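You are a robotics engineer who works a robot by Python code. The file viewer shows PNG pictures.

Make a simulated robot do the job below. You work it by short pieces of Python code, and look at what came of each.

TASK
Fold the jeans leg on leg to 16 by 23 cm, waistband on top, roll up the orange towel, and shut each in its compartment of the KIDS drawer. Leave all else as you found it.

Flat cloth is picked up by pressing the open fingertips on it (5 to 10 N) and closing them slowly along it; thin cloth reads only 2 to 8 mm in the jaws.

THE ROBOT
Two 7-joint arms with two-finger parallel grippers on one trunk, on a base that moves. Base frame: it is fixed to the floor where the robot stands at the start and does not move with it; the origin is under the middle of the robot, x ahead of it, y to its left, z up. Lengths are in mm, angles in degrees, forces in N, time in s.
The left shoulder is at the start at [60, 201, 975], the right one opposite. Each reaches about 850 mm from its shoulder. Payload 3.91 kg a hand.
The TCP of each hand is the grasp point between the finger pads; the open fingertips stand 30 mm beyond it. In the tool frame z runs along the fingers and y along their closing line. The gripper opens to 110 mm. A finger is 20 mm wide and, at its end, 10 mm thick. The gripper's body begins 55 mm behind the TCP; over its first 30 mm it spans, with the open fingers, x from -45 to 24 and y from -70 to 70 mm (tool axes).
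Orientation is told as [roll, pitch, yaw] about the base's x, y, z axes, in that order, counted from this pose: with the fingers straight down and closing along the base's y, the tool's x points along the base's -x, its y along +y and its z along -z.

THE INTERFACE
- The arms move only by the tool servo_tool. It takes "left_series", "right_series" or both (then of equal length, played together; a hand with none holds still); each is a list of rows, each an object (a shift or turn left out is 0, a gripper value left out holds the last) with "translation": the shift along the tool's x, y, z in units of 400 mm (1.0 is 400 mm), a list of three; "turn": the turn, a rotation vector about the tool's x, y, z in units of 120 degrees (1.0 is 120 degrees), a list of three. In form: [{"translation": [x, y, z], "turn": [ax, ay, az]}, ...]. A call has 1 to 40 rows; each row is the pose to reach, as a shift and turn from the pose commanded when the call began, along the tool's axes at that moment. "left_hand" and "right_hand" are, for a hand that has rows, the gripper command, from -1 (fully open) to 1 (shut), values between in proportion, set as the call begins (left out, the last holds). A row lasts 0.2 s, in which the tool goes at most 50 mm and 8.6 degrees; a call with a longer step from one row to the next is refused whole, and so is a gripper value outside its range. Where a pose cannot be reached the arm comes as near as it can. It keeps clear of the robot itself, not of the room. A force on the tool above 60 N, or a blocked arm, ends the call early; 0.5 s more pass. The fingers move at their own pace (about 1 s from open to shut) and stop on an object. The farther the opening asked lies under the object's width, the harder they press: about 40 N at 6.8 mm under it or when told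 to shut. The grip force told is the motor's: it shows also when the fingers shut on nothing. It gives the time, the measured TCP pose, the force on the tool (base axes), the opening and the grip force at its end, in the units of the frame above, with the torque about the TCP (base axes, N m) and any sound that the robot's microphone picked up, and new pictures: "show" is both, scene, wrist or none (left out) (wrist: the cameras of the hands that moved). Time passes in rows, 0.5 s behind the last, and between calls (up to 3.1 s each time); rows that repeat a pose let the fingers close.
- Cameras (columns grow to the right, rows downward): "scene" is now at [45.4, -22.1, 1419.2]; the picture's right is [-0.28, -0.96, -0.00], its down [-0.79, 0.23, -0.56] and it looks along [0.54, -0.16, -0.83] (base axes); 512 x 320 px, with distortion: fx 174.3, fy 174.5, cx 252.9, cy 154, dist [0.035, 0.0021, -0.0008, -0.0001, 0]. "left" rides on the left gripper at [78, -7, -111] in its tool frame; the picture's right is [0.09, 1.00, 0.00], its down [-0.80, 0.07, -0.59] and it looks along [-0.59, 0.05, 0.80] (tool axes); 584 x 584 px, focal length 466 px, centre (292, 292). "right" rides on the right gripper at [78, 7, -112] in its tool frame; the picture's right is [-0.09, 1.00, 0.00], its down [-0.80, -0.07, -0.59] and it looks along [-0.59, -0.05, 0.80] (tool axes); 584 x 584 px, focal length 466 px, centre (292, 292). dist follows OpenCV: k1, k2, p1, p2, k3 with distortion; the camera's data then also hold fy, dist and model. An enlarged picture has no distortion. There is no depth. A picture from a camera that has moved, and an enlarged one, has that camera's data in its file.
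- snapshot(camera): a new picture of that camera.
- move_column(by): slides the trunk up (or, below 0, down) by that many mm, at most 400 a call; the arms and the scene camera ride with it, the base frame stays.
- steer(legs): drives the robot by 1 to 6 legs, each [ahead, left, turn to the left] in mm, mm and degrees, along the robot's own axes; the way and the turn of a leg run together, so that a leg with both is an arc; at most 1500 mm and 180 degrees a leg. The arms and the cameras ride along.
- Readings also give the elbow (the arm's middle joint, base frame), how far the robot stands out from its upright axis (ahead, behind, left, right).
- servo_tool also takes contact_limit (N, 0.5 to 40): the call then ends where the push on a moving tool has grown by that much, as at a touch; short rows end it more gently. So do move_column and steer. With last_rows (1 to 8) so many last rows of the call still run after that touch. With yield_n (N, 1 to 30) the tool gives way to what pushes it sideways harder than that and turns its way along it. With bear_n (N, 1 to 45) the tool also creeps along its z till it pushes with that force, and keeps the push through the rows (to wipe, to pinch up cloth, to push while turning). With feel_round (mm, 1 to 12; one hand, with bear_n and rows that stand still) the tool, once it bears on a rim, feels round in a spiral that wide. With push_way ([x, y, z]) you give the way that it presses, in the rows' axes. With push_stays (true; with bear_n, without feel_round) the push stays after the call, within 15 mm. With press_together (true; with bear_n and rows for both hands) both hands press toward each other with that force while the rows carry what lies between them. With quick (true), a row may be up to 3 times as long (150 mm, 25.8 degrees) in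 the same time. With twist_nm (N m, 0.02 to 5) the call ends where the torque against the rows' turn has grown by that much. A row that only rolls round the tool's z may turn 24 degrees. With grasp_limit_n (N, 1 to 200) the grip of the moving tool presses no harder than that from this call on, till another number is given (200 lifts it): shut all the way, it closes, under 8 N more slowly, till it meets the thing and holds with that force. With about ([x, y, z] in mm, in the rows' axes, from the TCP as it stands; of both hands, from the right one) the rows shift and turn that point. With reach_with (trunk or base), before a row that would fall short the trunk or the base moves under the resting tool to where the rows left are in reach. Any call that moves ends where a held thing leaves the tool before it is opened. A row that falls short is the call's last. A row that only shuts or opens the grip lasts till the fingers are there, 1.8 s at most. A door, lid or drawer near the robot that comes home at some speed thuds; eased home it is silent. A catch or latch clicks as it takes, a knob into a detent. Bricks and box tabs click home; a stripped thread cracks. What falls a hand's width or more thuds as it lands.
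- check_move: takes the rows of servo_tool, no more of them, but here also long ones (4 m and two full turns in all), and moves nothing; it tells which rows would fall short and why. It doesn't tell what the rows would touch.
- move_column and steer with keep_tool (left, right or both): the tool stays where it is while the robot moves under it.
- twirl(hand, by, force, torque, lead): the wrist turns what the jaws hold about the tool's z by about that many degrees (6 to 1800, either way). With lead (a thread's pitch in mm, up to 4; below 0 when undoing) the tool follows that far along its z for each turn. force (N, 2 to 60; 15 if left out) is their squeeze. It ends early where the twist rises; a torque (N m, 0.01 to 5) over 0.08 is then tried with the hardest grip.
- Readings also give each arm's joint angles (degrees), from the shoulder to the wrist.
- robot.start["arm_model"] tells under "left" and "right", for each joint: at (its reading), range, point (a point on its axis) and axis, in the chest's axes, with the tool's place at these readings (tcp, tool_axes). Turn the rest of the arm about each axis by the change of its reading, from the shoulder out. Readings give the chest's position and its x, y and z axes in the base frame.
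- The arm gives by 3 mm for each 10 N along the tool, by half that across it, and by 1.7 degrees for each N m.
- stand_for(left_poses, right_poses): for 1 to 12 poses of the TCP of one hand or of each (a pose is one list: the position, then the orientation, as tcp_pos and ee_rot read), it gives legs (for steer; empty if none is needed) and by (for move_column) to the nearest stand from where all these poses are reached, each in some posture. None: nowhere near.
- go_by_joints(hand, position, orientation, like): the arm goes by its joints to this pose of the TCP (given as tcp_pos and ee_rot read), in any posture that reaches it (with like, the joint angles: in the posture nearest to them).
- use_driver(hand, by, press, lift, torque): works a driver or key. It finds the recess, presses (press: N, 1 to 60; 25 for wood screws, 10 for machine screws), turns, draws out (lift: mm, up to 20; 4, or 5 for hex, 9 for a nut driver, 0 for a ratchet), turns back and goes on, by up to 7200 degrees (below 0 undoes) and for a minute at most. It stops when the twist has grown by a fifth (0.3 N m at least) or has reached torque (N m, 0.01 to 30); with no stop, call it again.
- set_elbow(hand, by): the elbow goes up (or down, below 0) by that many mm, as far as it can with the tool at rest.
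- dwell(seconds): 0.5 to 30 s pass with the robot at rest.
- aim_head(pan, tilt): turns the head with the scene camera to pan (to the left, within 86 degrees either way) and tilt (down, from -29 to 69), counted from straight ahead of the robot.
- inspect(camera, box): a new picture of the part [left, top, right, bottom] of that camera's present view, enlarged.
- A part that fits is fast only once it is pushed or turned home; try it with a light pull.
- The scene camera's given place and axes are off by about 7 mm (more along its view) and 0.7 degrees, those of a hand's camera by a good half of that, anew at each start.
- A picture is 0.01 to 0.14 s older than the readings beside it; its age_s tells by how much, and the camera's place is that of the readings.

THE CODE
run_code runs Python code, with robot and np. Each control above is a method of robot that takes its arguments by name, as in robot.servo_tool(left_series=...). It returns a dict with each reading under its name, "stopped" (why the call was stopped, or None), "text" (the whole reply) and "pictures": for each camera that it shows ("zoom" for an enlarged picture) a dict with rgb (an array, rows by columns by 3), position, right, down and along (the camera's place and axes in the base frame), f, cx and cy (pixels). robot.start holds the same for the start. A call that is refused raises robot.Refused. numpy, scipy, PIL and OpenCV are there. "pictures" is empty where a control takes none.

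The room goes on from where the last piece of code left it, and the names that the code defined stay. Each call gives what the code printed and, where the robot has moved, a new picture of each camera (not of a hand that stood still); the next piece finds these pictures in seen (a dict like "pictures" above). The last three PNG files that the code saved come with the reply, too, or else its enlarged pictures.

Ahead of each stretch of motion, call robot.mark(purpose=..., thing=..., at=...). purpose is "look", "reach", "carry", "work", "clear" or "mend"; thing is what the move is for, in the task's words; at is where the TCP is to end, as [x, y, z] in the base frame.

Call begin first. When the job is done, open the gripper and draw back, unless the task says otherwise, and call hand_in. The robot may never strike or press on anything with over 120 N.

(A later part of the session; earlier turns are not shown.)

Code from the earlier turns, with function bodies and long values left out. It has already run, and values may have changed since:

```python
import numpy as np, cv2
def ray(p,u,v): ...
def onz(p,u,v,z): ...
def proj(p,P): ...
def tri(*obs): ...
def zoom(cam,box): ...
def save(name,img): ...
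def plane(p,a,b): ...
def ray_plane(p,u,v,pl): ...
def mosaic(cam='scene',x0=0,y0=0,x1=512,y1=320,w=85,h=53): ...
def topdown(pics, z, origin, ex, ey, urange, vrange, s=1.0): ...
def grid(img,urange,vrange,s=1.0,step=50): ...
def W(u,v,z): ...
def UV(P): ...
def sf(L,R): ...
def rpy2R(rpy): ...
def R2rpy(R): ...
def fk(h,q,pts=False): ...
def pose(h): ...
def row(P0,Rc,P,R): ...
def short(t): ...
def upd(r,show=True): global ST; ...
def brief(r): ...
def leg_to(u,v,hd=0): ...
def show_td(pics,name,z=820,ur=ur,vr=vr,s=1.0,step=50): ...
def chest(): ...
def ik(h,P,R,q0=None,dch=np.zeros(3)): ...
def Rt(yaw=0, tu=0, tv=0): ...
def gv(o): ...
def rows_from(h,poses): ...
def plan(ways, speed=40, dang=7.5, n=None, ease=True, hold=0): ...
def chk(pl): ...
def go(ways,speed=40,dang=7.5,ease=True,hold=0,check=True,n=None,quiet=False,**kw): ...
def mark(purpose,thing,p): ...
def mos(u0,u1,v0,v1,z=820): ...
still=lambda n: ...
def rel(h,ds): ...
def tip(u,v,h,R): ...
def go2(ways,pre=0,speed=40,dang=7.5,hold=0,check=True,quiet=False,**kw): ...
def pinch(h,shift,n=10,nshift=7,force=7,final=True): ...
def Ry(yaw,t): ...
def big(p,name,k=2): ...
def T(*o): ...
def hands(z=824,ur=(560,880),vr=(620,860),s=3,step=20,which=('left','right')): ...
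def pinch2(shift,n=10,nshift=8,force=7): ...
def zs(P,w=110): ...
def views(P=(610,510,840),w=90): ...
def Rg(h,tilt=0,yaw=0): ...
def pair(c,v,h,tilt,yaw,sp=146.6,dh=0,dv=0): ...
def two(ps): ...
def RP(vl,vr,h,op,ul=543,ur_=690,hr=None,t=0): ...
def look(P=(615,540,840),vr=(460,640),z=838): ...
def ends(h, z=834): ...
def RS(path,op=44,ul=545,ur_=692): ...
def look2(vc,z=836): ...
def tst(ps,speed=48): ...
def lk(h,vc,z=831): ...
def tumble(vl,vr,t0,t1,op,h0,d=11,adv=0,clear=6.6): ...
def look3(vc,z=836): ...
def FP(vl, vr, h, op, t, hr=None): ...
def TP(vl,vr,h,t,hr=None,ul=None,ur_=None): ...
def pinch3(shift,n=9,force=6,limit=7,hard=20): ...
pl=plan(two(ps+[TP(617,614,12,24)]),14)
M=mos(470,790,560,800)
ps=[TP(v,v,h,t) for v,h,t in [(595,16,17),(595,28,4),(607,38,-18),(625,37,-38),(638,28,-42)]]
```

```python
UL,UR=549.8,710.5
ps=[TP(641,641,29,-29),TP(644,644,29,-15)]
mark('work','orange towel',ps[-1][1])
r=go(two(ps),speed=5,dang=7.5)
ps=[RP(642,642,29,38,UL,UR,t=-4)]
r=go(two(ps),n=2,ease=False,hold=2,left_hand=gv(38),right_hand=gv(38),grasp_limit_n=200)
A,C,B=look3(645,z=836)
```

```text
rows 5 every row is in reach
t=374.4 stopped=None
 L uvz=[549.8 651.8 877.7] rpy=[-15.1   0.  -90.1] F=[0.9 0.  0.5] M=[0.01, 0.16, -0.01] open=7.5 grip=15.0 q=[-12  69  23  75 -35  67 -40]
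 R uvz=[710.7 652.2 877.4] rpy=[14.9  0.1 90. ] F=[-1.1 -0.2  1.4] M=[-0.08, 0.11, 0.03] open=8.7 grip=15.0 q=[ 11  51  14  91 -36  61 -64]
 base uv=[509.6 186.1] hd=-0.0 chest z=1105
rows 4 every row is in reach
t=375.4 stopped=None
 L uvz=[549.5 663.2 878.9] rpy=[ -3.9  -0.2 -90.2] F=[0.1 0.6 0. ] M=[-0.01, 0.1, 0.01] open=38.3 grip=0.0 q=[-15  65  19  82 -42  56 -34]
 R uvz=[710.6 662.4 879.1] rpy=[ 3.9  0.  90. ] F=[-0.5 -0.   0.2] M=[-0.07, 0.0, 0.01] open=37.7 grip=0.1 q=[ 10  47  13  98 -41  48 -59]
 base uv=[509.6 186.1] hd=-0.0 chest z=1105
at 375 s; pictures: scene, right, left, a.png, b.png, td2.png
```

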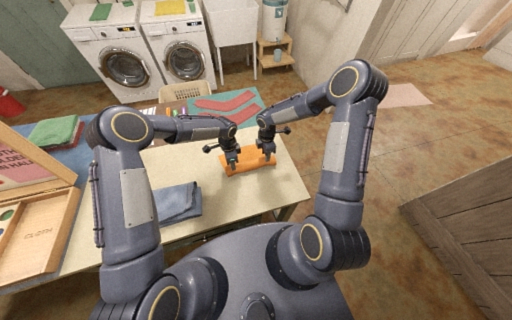

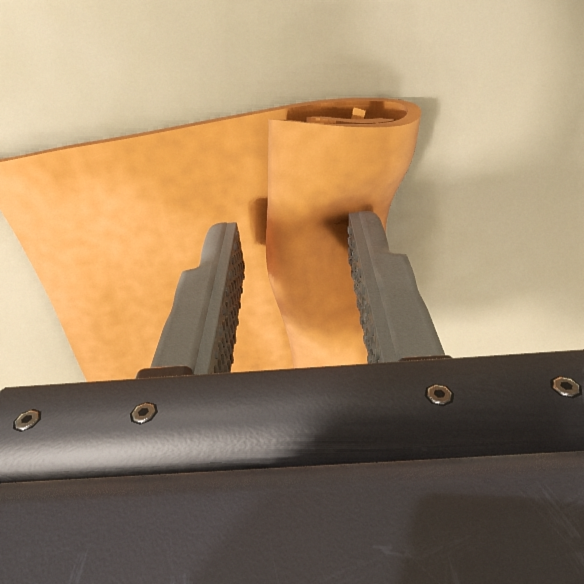

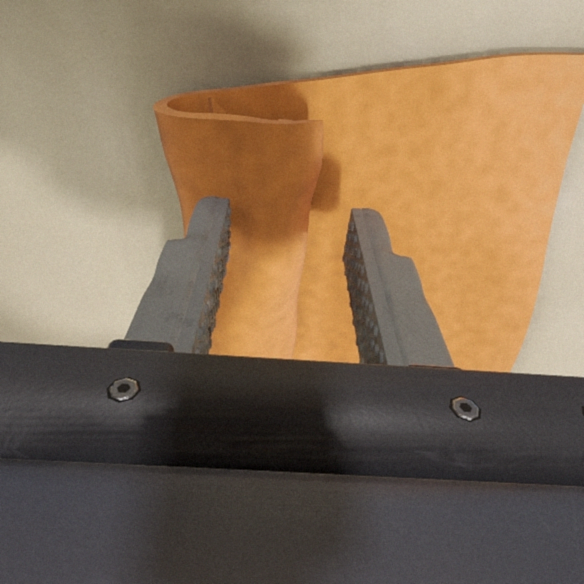

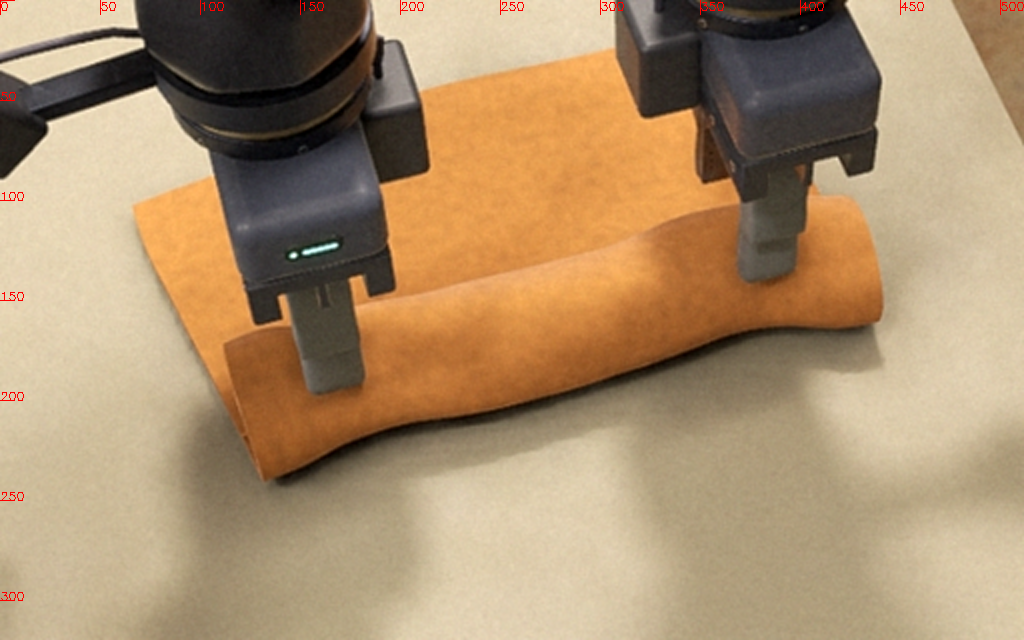

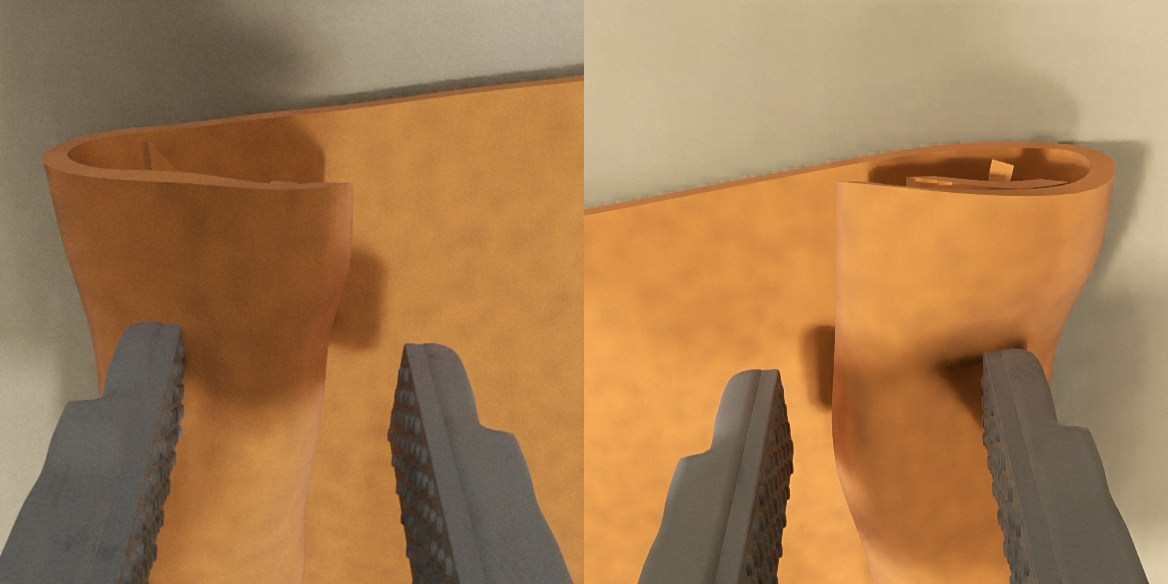

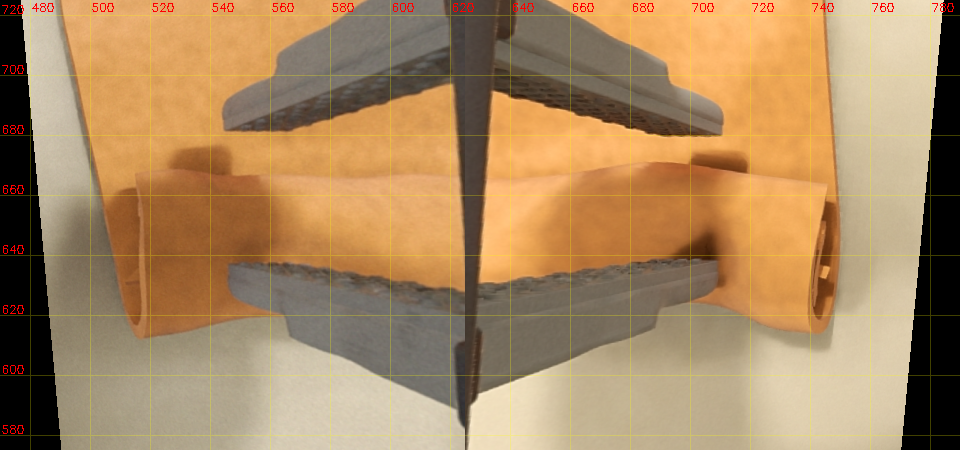

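```python
UL,UR=545,714
ps=[TP(660,660,43,-1,ul=549,ur_=711),TP(649,649,52,11),TP(628,629,46,26)]
mark('reach','orange towel',ps[-1][1])
r=go(two(ps),speed=14,left_hand=gv(42),right_hand=gv(42))
A,C,B=look3(670,z=834)
```

```text
rows 6 every row is in reach
t=377.3 stopped=None
 L uvz=[545.8 615.  893.1] rpy=[ 26.    0.3 -89.7] F=[-0.   0.5 -0.1] M=[-0.01, 0.05, 0.02] open=42.3 grip=0.1 q=[-42  55  -6 112 -81  27  23]
 R uvz=[714.5 615.6 892.7] rpy=[-25.7  -0.1  90.1] F=[-0.2 -0.3 -0.5] M=[0.0, -0.05, -0.01] open=41.8 grip=0.1 q=[   2   35   -1  129 -126   20   27]
 base uv=[509.6 186.1] hd=-0.0 chest z=1105
at 377 s; pictures: scene, right, left, a.png, b.png, td2.png
```

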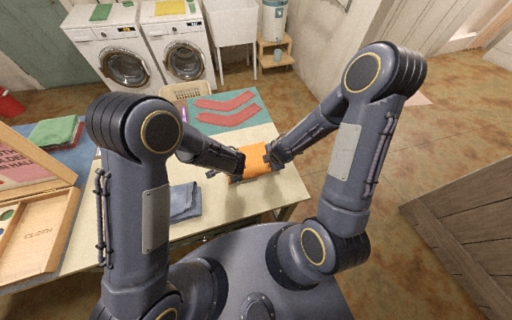

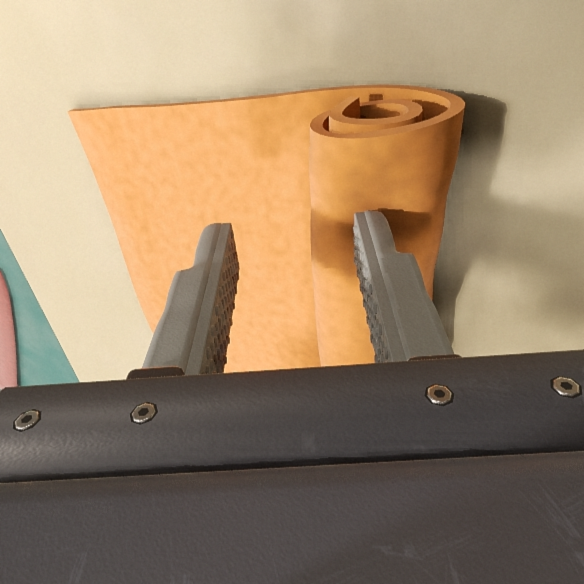

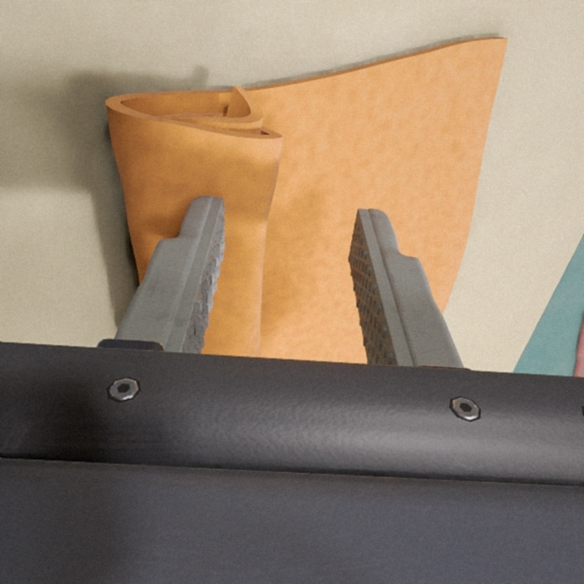

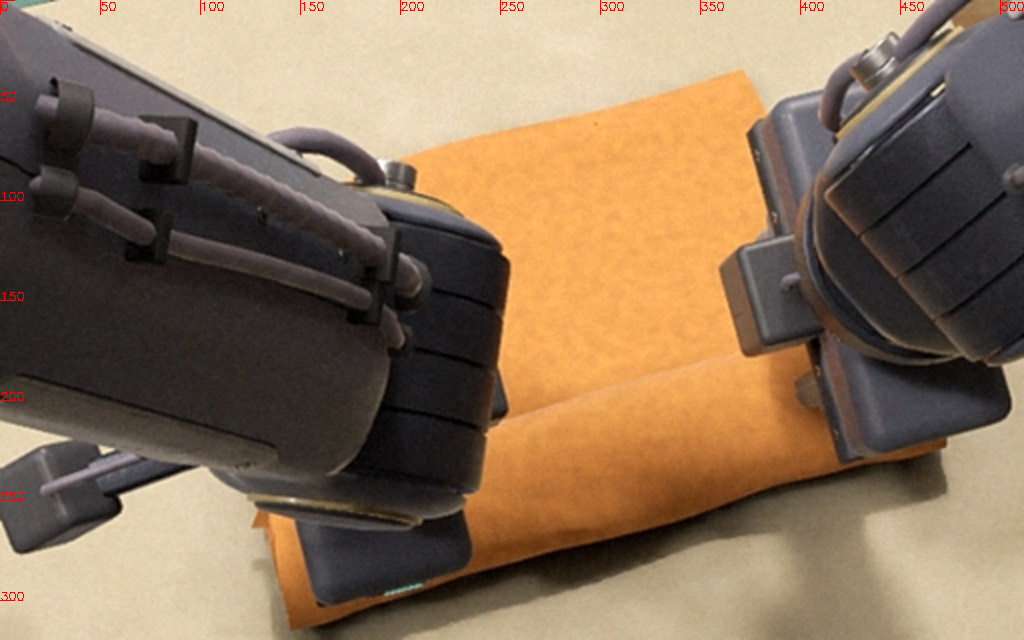

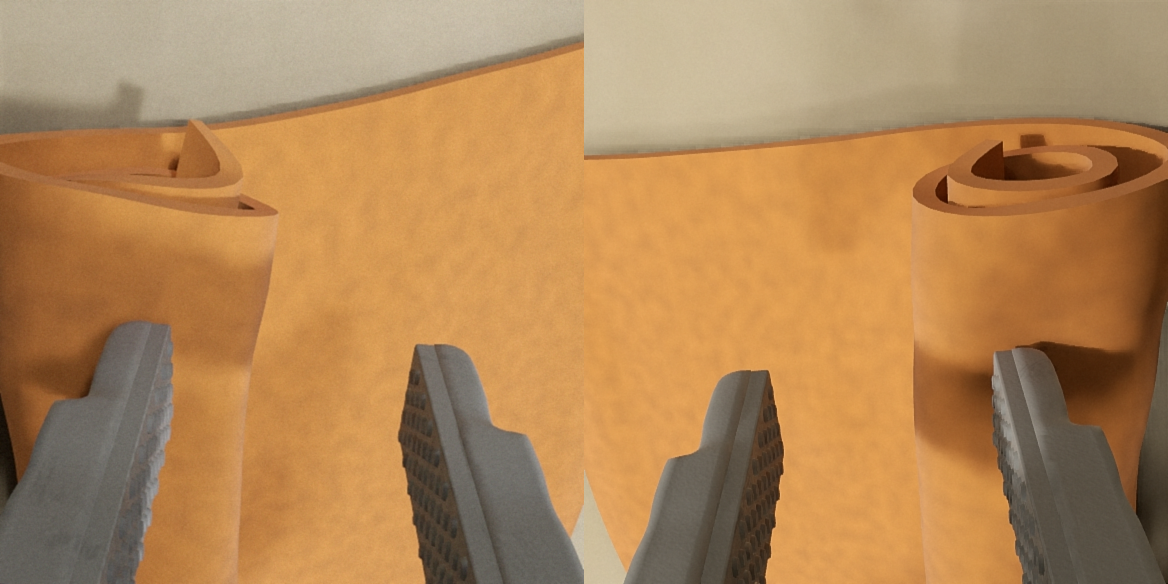

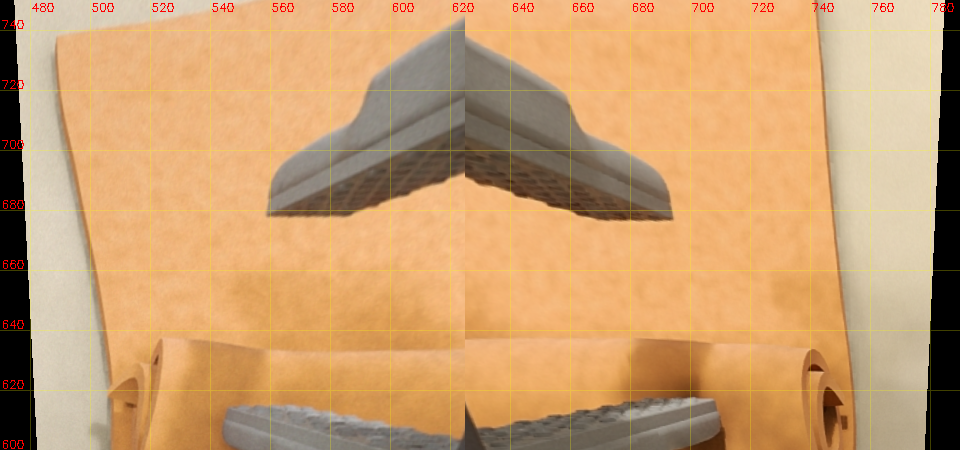

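```python
A,C,B=look3(610,z=836)
```

```text
at 377 s; pictures: a.png, b.png, td2.png
```

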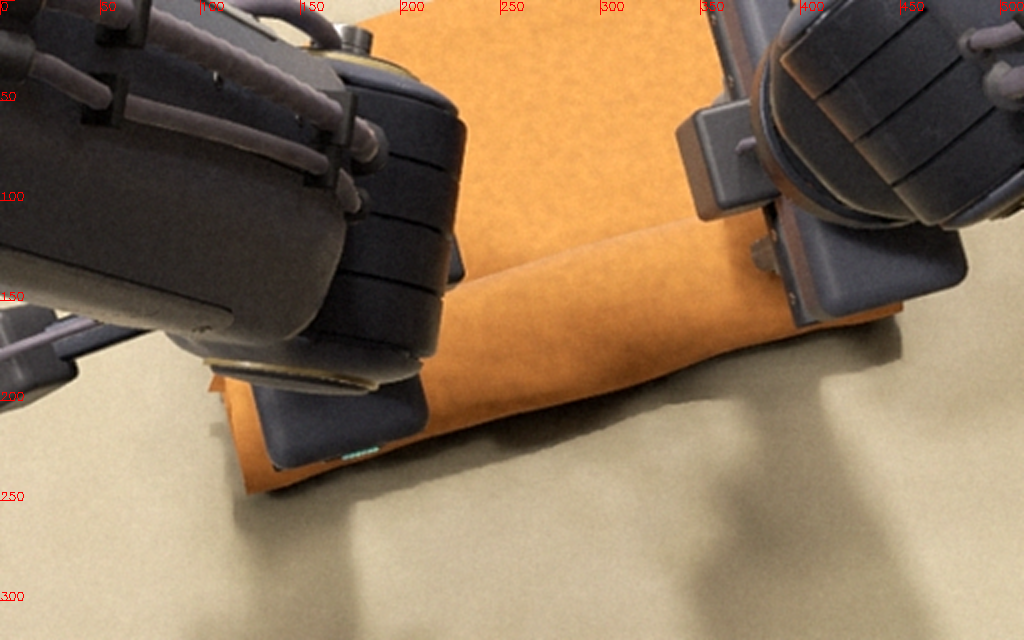

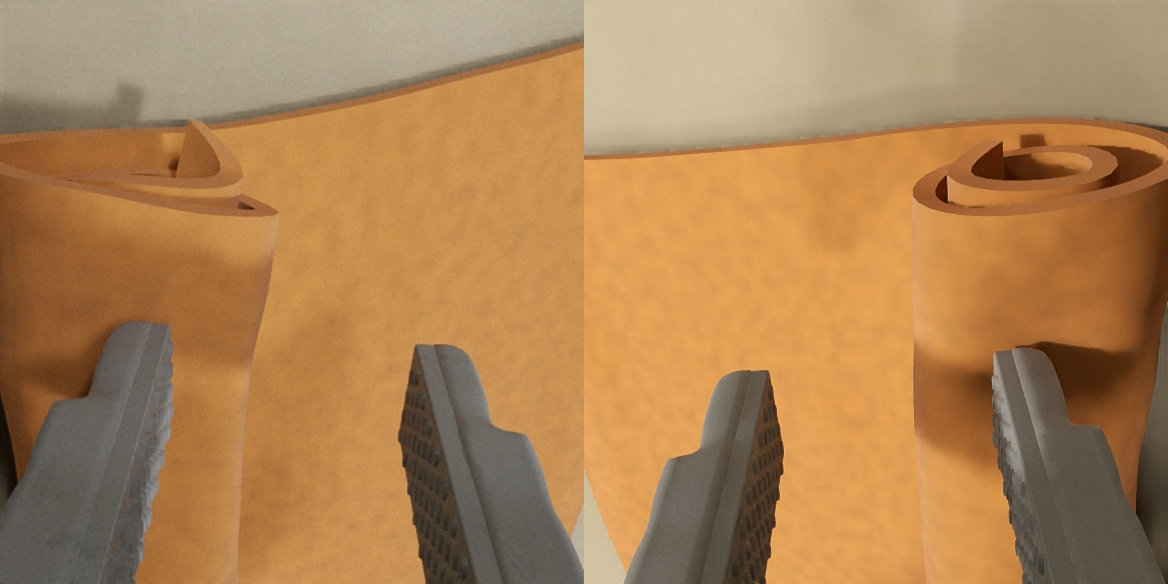

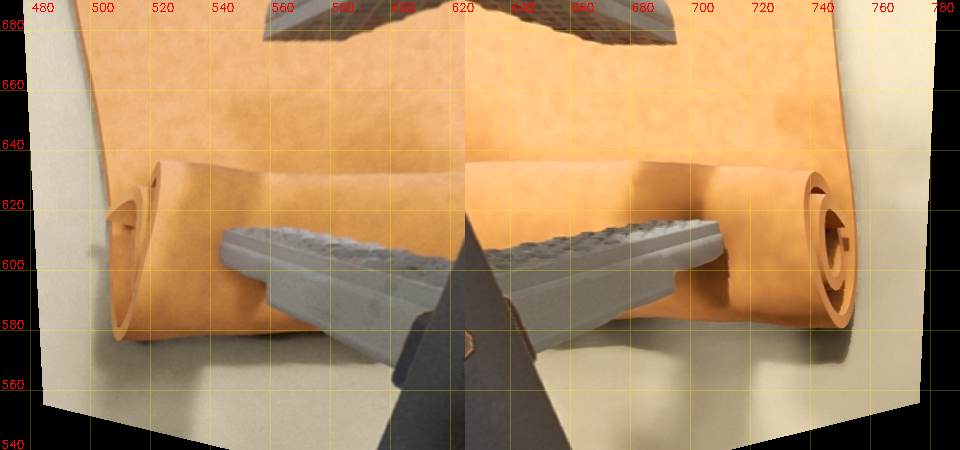

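```python
UL,UR=543,716
ps=[TP(626,627,56,25,ul=545,ur_=714),TP(606,609,58,24),TP(589,593,46,24),TP(590.5,595,28,24),TP(593,597.5,14,24)]
mark('reach','orange towel',ps[-1][1])
r=go(two(ps),speed=15,left_hand=gv(37),right_hand=gv(37),quiet=True)
r=pinch3((0,-5,0),n=7,hard=25)
A,C,B=look3(605,z=836)
```

```text
rows 7 every row is in reach
t=384.8 stopped=None
 L uvz=[543.  577.3 859.1] rpy=[ 24.2  -0.1 -90.2] F=[ 0.3 -0.4  5.5] M=[-0.05, 0.01, -0.01] open=17.1 grip=8.9 q=[-46  59  -8 116 -93  24  40]
 R uvz=[715.4 581.8 864.2] rpy=[-24.6  -0.2  90. ] F=[-0.2  1.7  7.5] M=[0.04, -0.24, -0.04] open=4.9 grip=9.8 q=[  10   40    6  134 -138   28   35]
 base uv=[509.6 186.1] hd=-0.0 chest z=1105
t=385.5 stopped=None
 L uvz=[542.9 577.4 859. ] rpy=[ 24.3  -0.2 -90.3] F=[ 0.4 -0.3  5.4] M=[-0.07, 0.0, -0.04] open=14.5 grip=20.7 q=[-46  59  -8 116 -94  23  41]
 R uvz=[715.2 580.9 864.6] rpy=[-24.7  -0.1  90. ] F=[-0.3  1.5  6.2] M=[0.0, -0.21, -0.05] open=4.1 grip=21.9 q=[  10   40    6  134 -138   29   36]
 base uv=[509.6 186.1] hd=-0.1 chest z=1105
at 386 s; pictures: scene, right, left, a.png, b.png, td2.png
```

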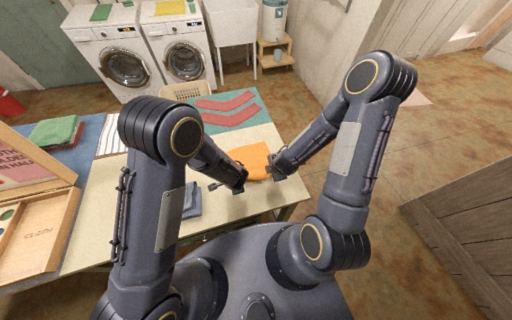

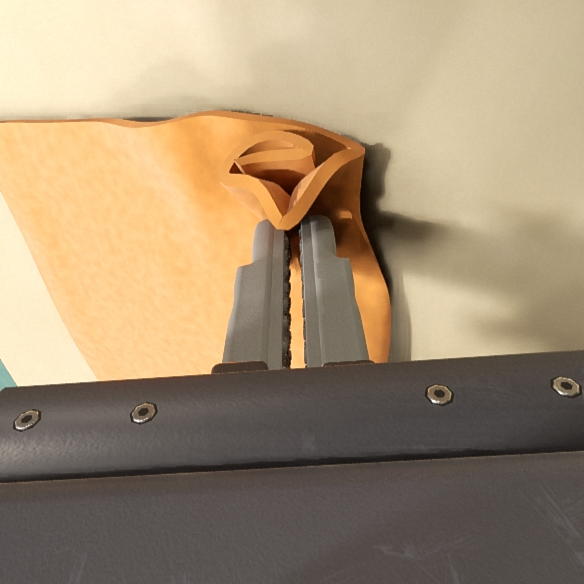

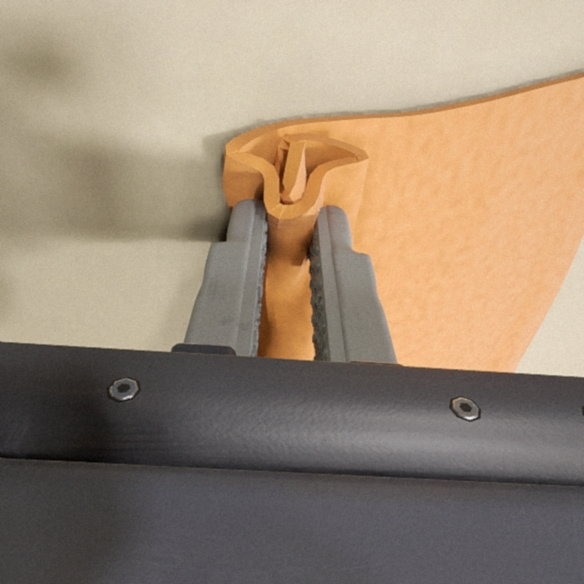

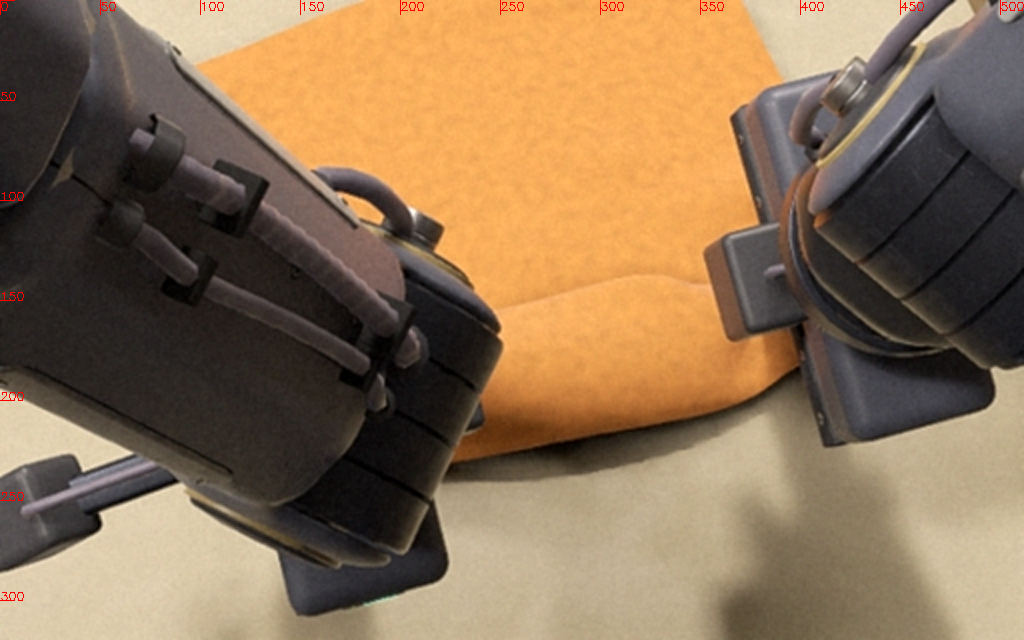

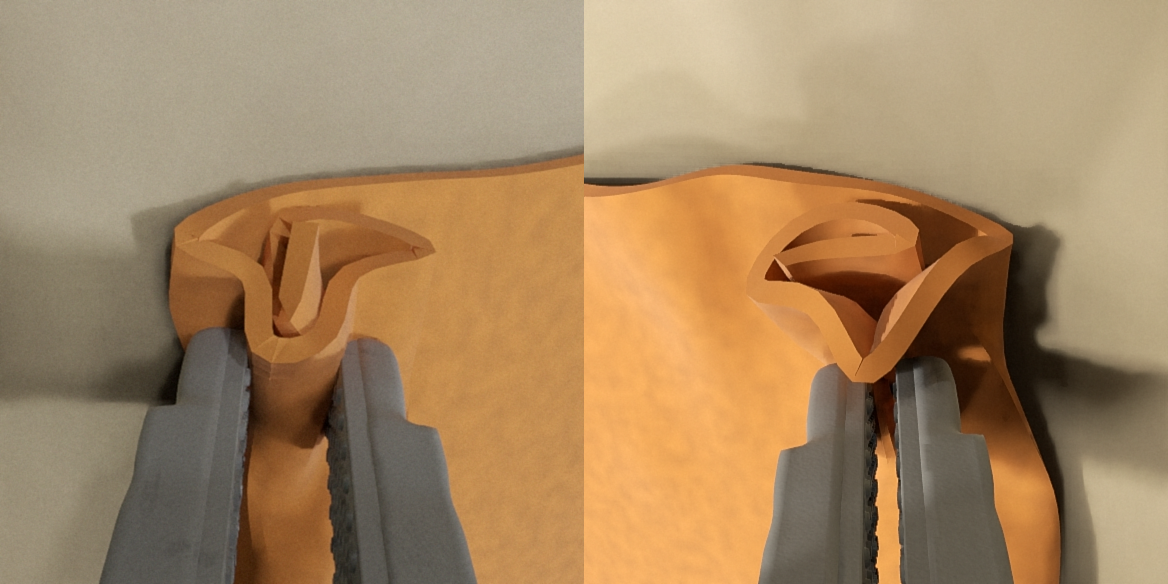

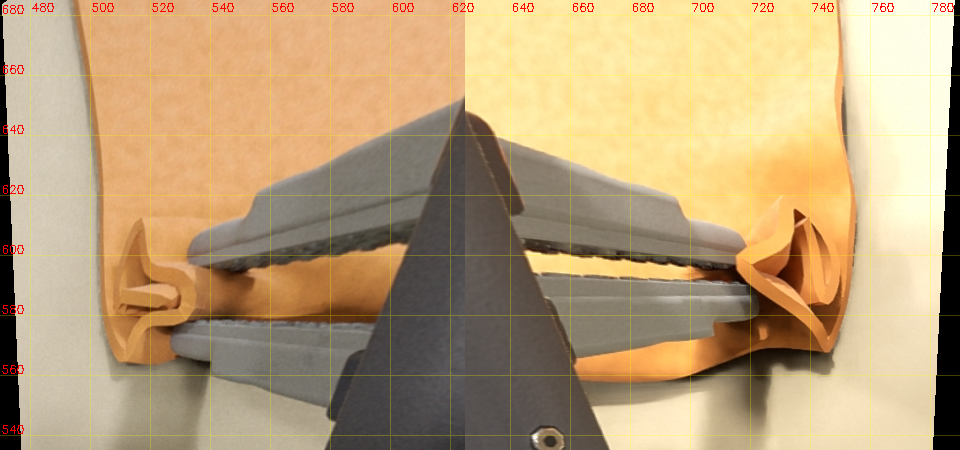

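```python
UL,UR=543.3,714.6
ps=[TP(v,v+2,h,t,hr=h+dh) for v,h,t,dh in [(593,26,10,4),(604,38,-14,2),(623,38,-36,1),(642,28,-42,0)]]
mark('work','orange towel',ps[-1][1])
r=go(two(ps),speed=13,dang=7.5,hold=1)
A,C,B=look3(635,z=838)
```

```text
rows 13 every row is in reach
t=389.0 stopped=None
 L uvz=[542.7 661.4 869.4] rpy=[-42.1   0.  -89.9] F=[ 1.  -0.  -0.2] M=[0.09, 0.02, -0.08] open=7.8 grip=21.6 q=[-10  86  25  44 -24 100 -53]
 R uvz=[714.7 662.6 867.2] rpy=[42.2  0.1 90. ] F=[-0.3  0.9  0.4] M=[-0.03, 0.0, 0.04] open=3.5 grip=22.3 q=[ 12  70  19  62 -31  97 -71]
 base uv=[509.6 186.1] hd=-0.0 chest z=1104
at 389 s; pictures: scene, right, left, a.png, b.png, td2.png
```

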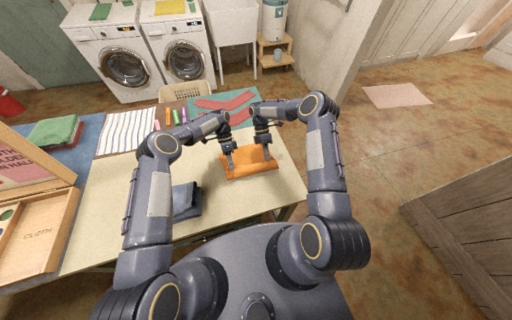

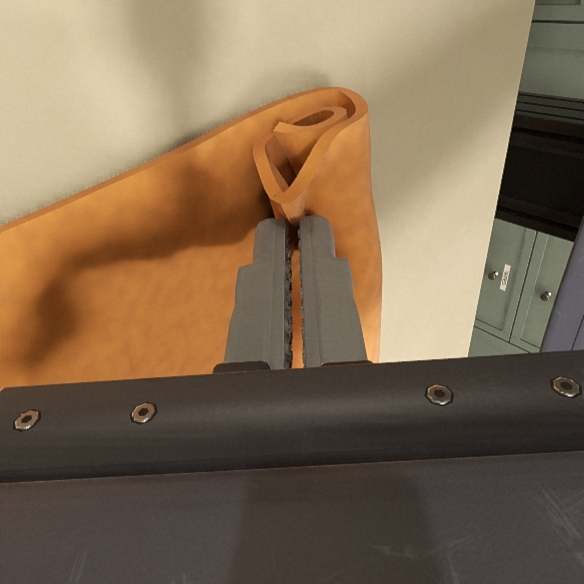

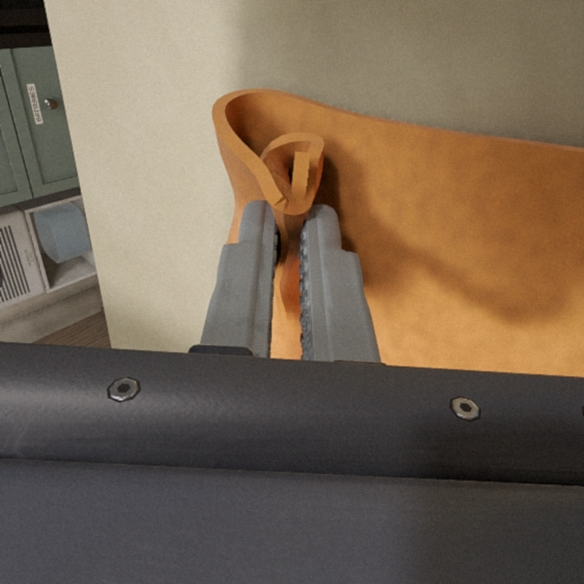

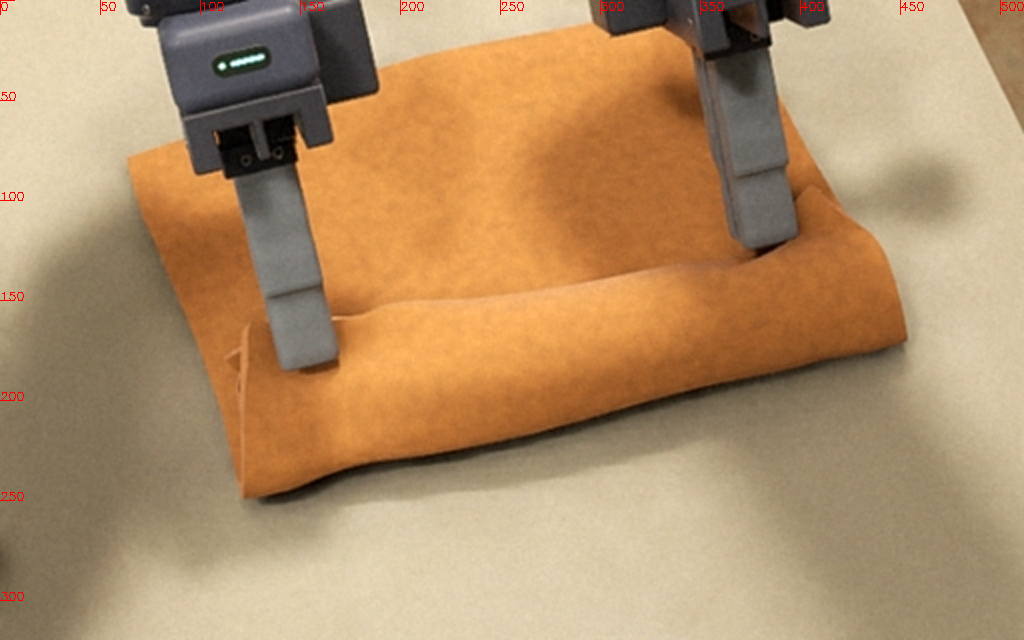

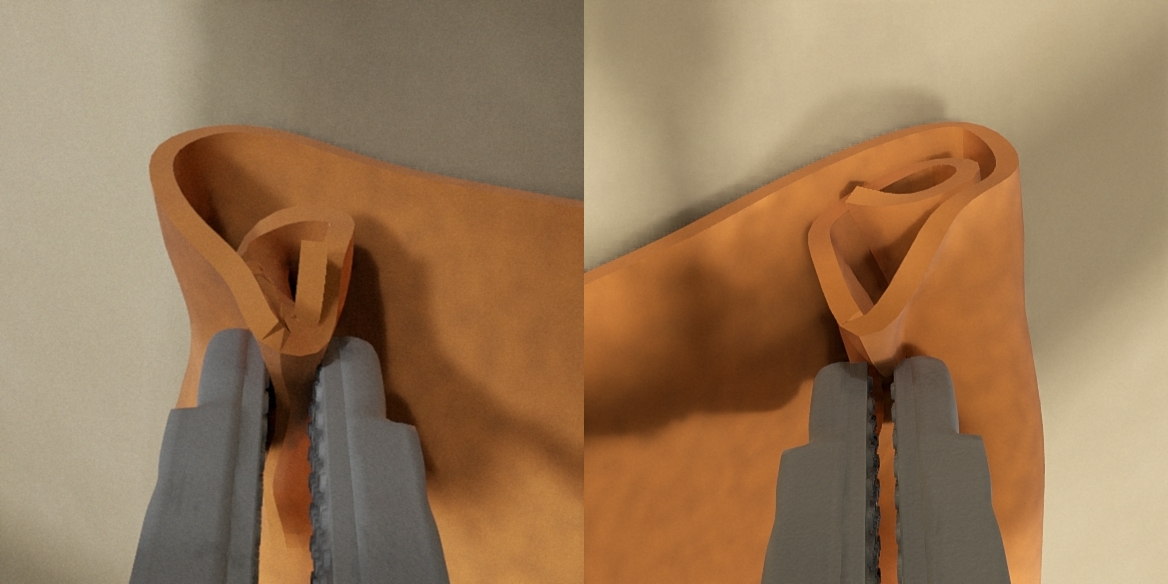

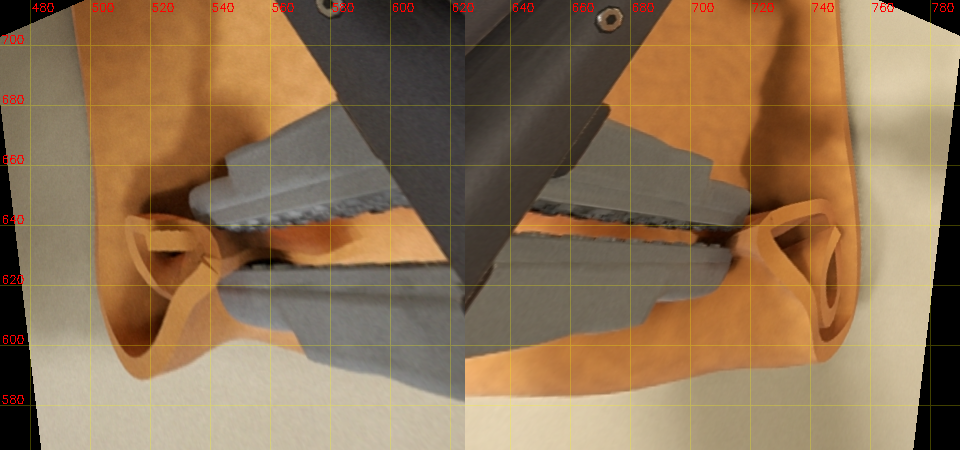

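```python
UR=716
w=[tip(UR,v,h,Rg('right',t)) for v,h,t in [(652,36,-34),(655,54,-14),(634,60,6),(611,52,21)]]
mark('reach','orange towel',w[-1])
r=go2({'right':w},pre=1,speed=15,dang=8,right_hand=gv(37),grasp_limit_n=200)
lk('right',620,z=835)
```

```text
rows 11 every row is in reach
t=392.1 stopped=None
 L uvz=[542.8 661.6 869.2] rpy=[-42.    0.  -89.9] F=[ 1.3  0.3 -0.3] M=[0.11, 0.07, -0.1] open=7.8 grip=21.3 q=[-10  86  25  44 -24 100 -53]
 R uvz=[716.7 601.  900.9] rpy=[-20.8   0.   90.1] F=[-0.3 -0.1 -0.6] M=[-0.02, -0.06, -0.03] open=37.4 grip=0.1 q=[   2   32    0  129 -101   18    3]
 base uv=[509.6 186.1] hd=-0.1 chest z=1104
at 392 s; pictures: scene, right, td2.png, a.png
```

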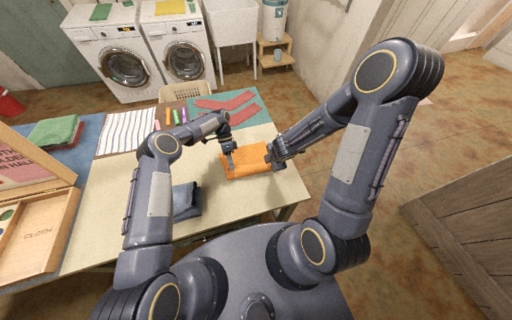

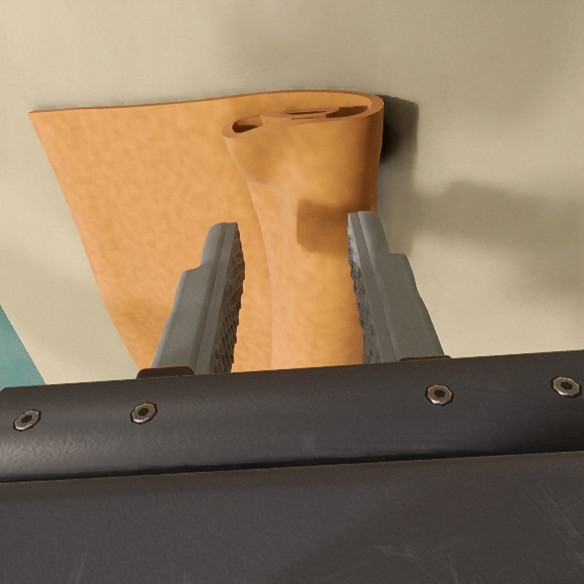

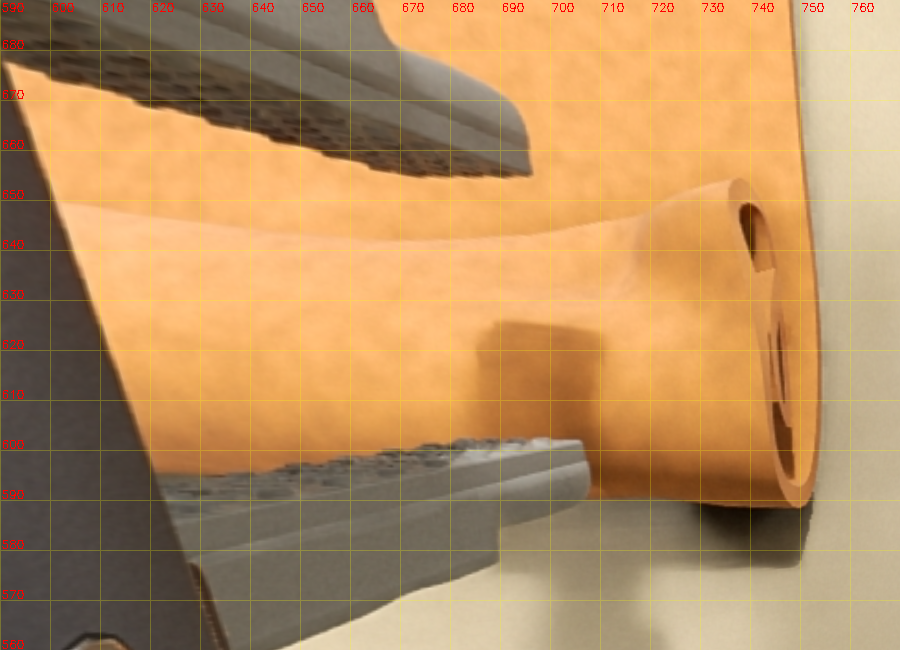

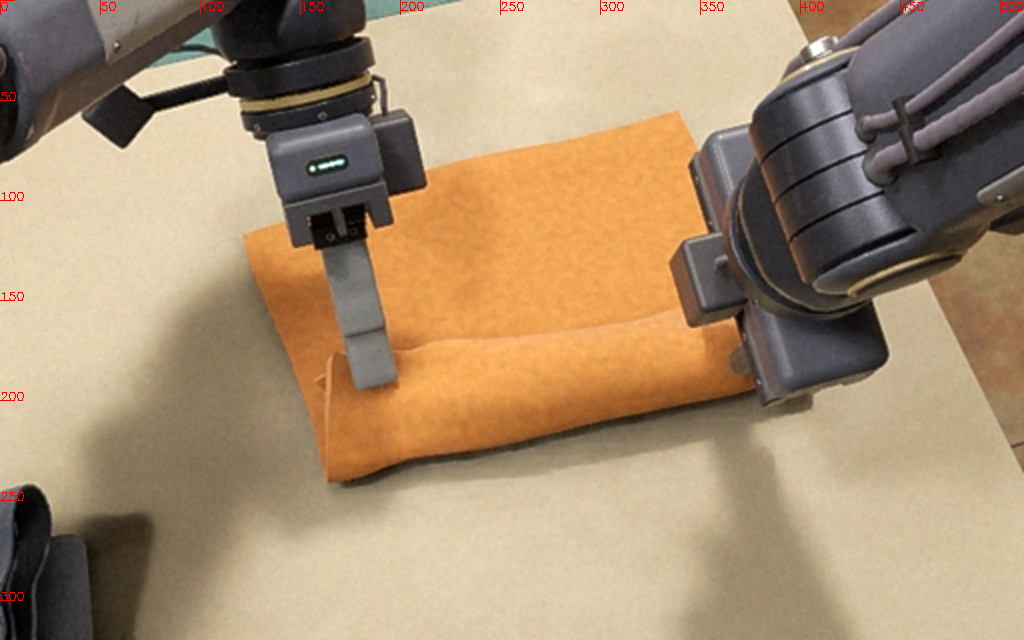

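```python
UR=718
w=[tip(UR,v,h,Rg('right',21)) for v,h in [(602.5,42),(603,26),(605,11.5)]]
mark('reach','orange towel',w[-1])
r=go({'right':w},speed=11)
UL=545
w=[tip(543.5,v,h,Rg('left',t)) for v,h,t in [(644,29,-29),(647,29,-15)]]
mark('work','orange towel',w[-1])
r=go({'left':w},speed=5,quiet=True)
r=go({'left':[RP(645,645,29,37,543.5,UR,t=-4)[0]]},n=2,ease=False,hold=1,left_hand=gv(37),quiet=True)
w=[tip(UL,v,h,Rg('left',t)) for v,h,t in [(663,50,-1),(643,60,10),(617,52,21)]]
mark('reach','orange towel',w[-1])
r=go({'left':w},speed=16)
lk('left',620,z=835)
```

```text
rows 6 every row is in reach
t=393.8 stopped=None
 L uvz=[542.8 661.5 869.3] rpy=[-42.    0.  -89.9] F=[ 0.9  0.3 -0.2] M=[0.09, 0.05, -0.07] open=7.8 grip=21.4 q=[-10  86  25  44 -24 100 -53]
 R uvz=[717.1 594.5 859.6] rpy=[-20.8   0.1  90.1] F=[-0.3 -0.5  0.2] M=[-0.02, -0.1, -0.02] open=37.4 grip=0.0 q=[  10   40    6  130 -123   24   20]
 base uv=[509.6 186.1] hd=-0.1 chest z=1104
rows 5 every row is in reach
rows 3 every row is in reach
rows 7 every row is in reach
t=398.2 stopped=None
 L uvz=[545.4 607.5 899.6] rpy=[ 21.    0.3 -89.9] F=[-0.2  0.4  0. ] M=[-0.03, 0.05, 0.01] open=36.5 grip=0.0 q=[-38  53   0 110 -70  30   9]
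 R uvz=[717.9 594.4 859.1] rpy=[-20.7   0.   90.1] F=[-0.5 -0.6  0.2] M=[-0.02, -0.08, -0.01] open=36.5 grip=0.1 q=[  10   40    6  129 -123   24   20]
 base uv=[509.6 186.1] hd=-0.0 chest z=1104
at 398 s; pictures: scene, right, left, td2.png, a.png
```

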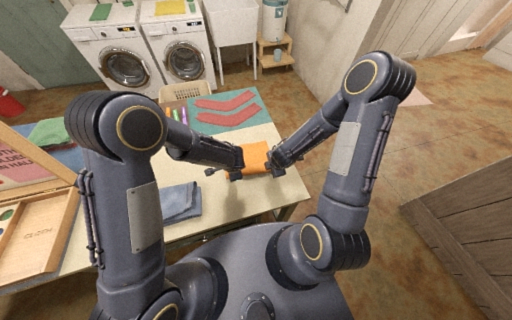

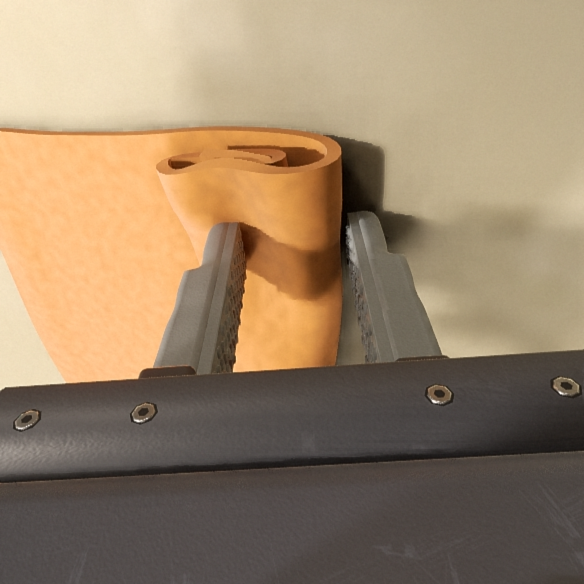

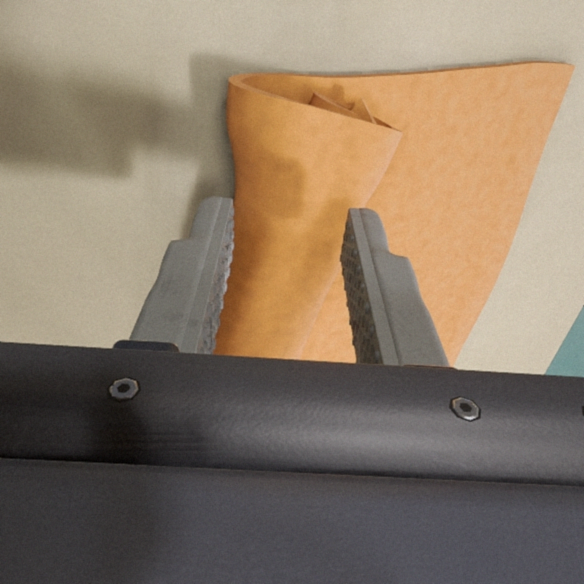

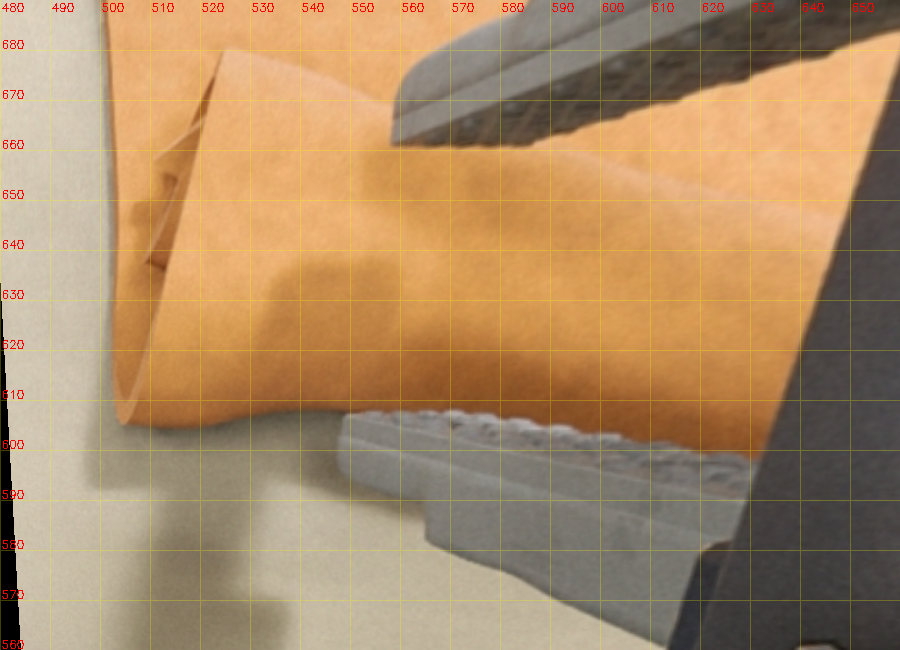

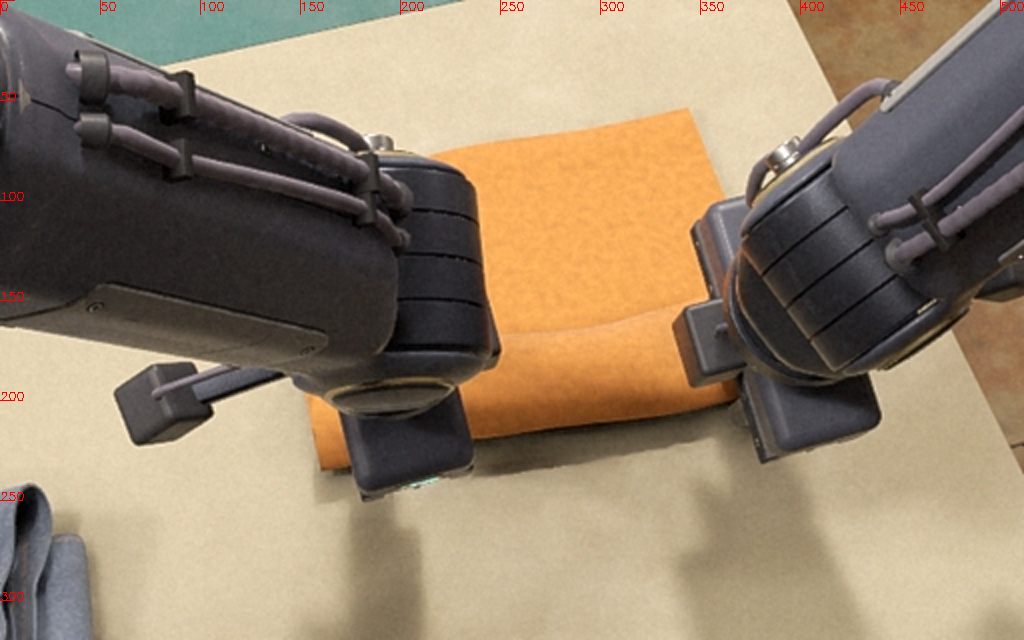

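```python
UL=548
w=[tip(UL,v,h,Rg('left',t)) for v,h,t in [(640,48,8),(649.5,34,1),(650,10.5,0)]]
mark('reach','orange towel',w[-1])
r=go({'left':w},speed=13,left_hand=gv(48))
c0=zoom('left',[130,20,450,340])
r=go2({'left':[tip(UL,646,10.5,Rg('left',0))]},pre=1,speed=1.5,hold=6,left_hand=1,grasp_limit_n=7)
c1=zoom('left',[130,20,450,340]);save('b.png',np.hstack([c0['rgb'],c1['rgb']]))
lk('left',635,z=835)
```

```text
rows 7 every row is in reach
t=400.1 stopped=None
 L uvz=[548.4 649.  862.3] rpy=[ -0.3  -0.1 -89.9] F=[ 1.  -0.   4.5] M=[-0.05, 0.18, 0.04] open=47.6 grip=0.2 q=[-17  64  16  88 -45  49 -28]
 R uvz=[717.8 594.2 859.2] rpy=[-20.8   0.   90.1] F=[-0.8 -0.4  0.1] M=[-0.03, -0.1, -0.01] open=36.5 grip=0.0 q=[  11   40    6  129 -123   24   20]
 base uv=[509.6 186.1] hd=-0.0 chest z=1104
rows 11 every row is in reach
t=404.8 stopped=None
 L uvz=[548.5 647.5 861.6] rpy=[  0.4  -0.2 -90.3] F=[1.5 1.5 5.9] M=[-0.06, 0.08, 0.02] open=15.7 grip=4.5 q=[-17  64  16  89 -46  48 -28]
 R uvz=[717.9 594.3 859.2] rpy=[-20.8   0.   90.1] F=[-1.  -0.2  0. ] M=[-0.02, -0.09, -0.01] open=36.5 grip=0.2 q=[  10   40    6  129 -123   24   20]
 base uv=[509.6 186.1] hd=-0.0 chest z=1104
at 405 s; pictures: scene, left, b.png, td2.png, a.png
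```

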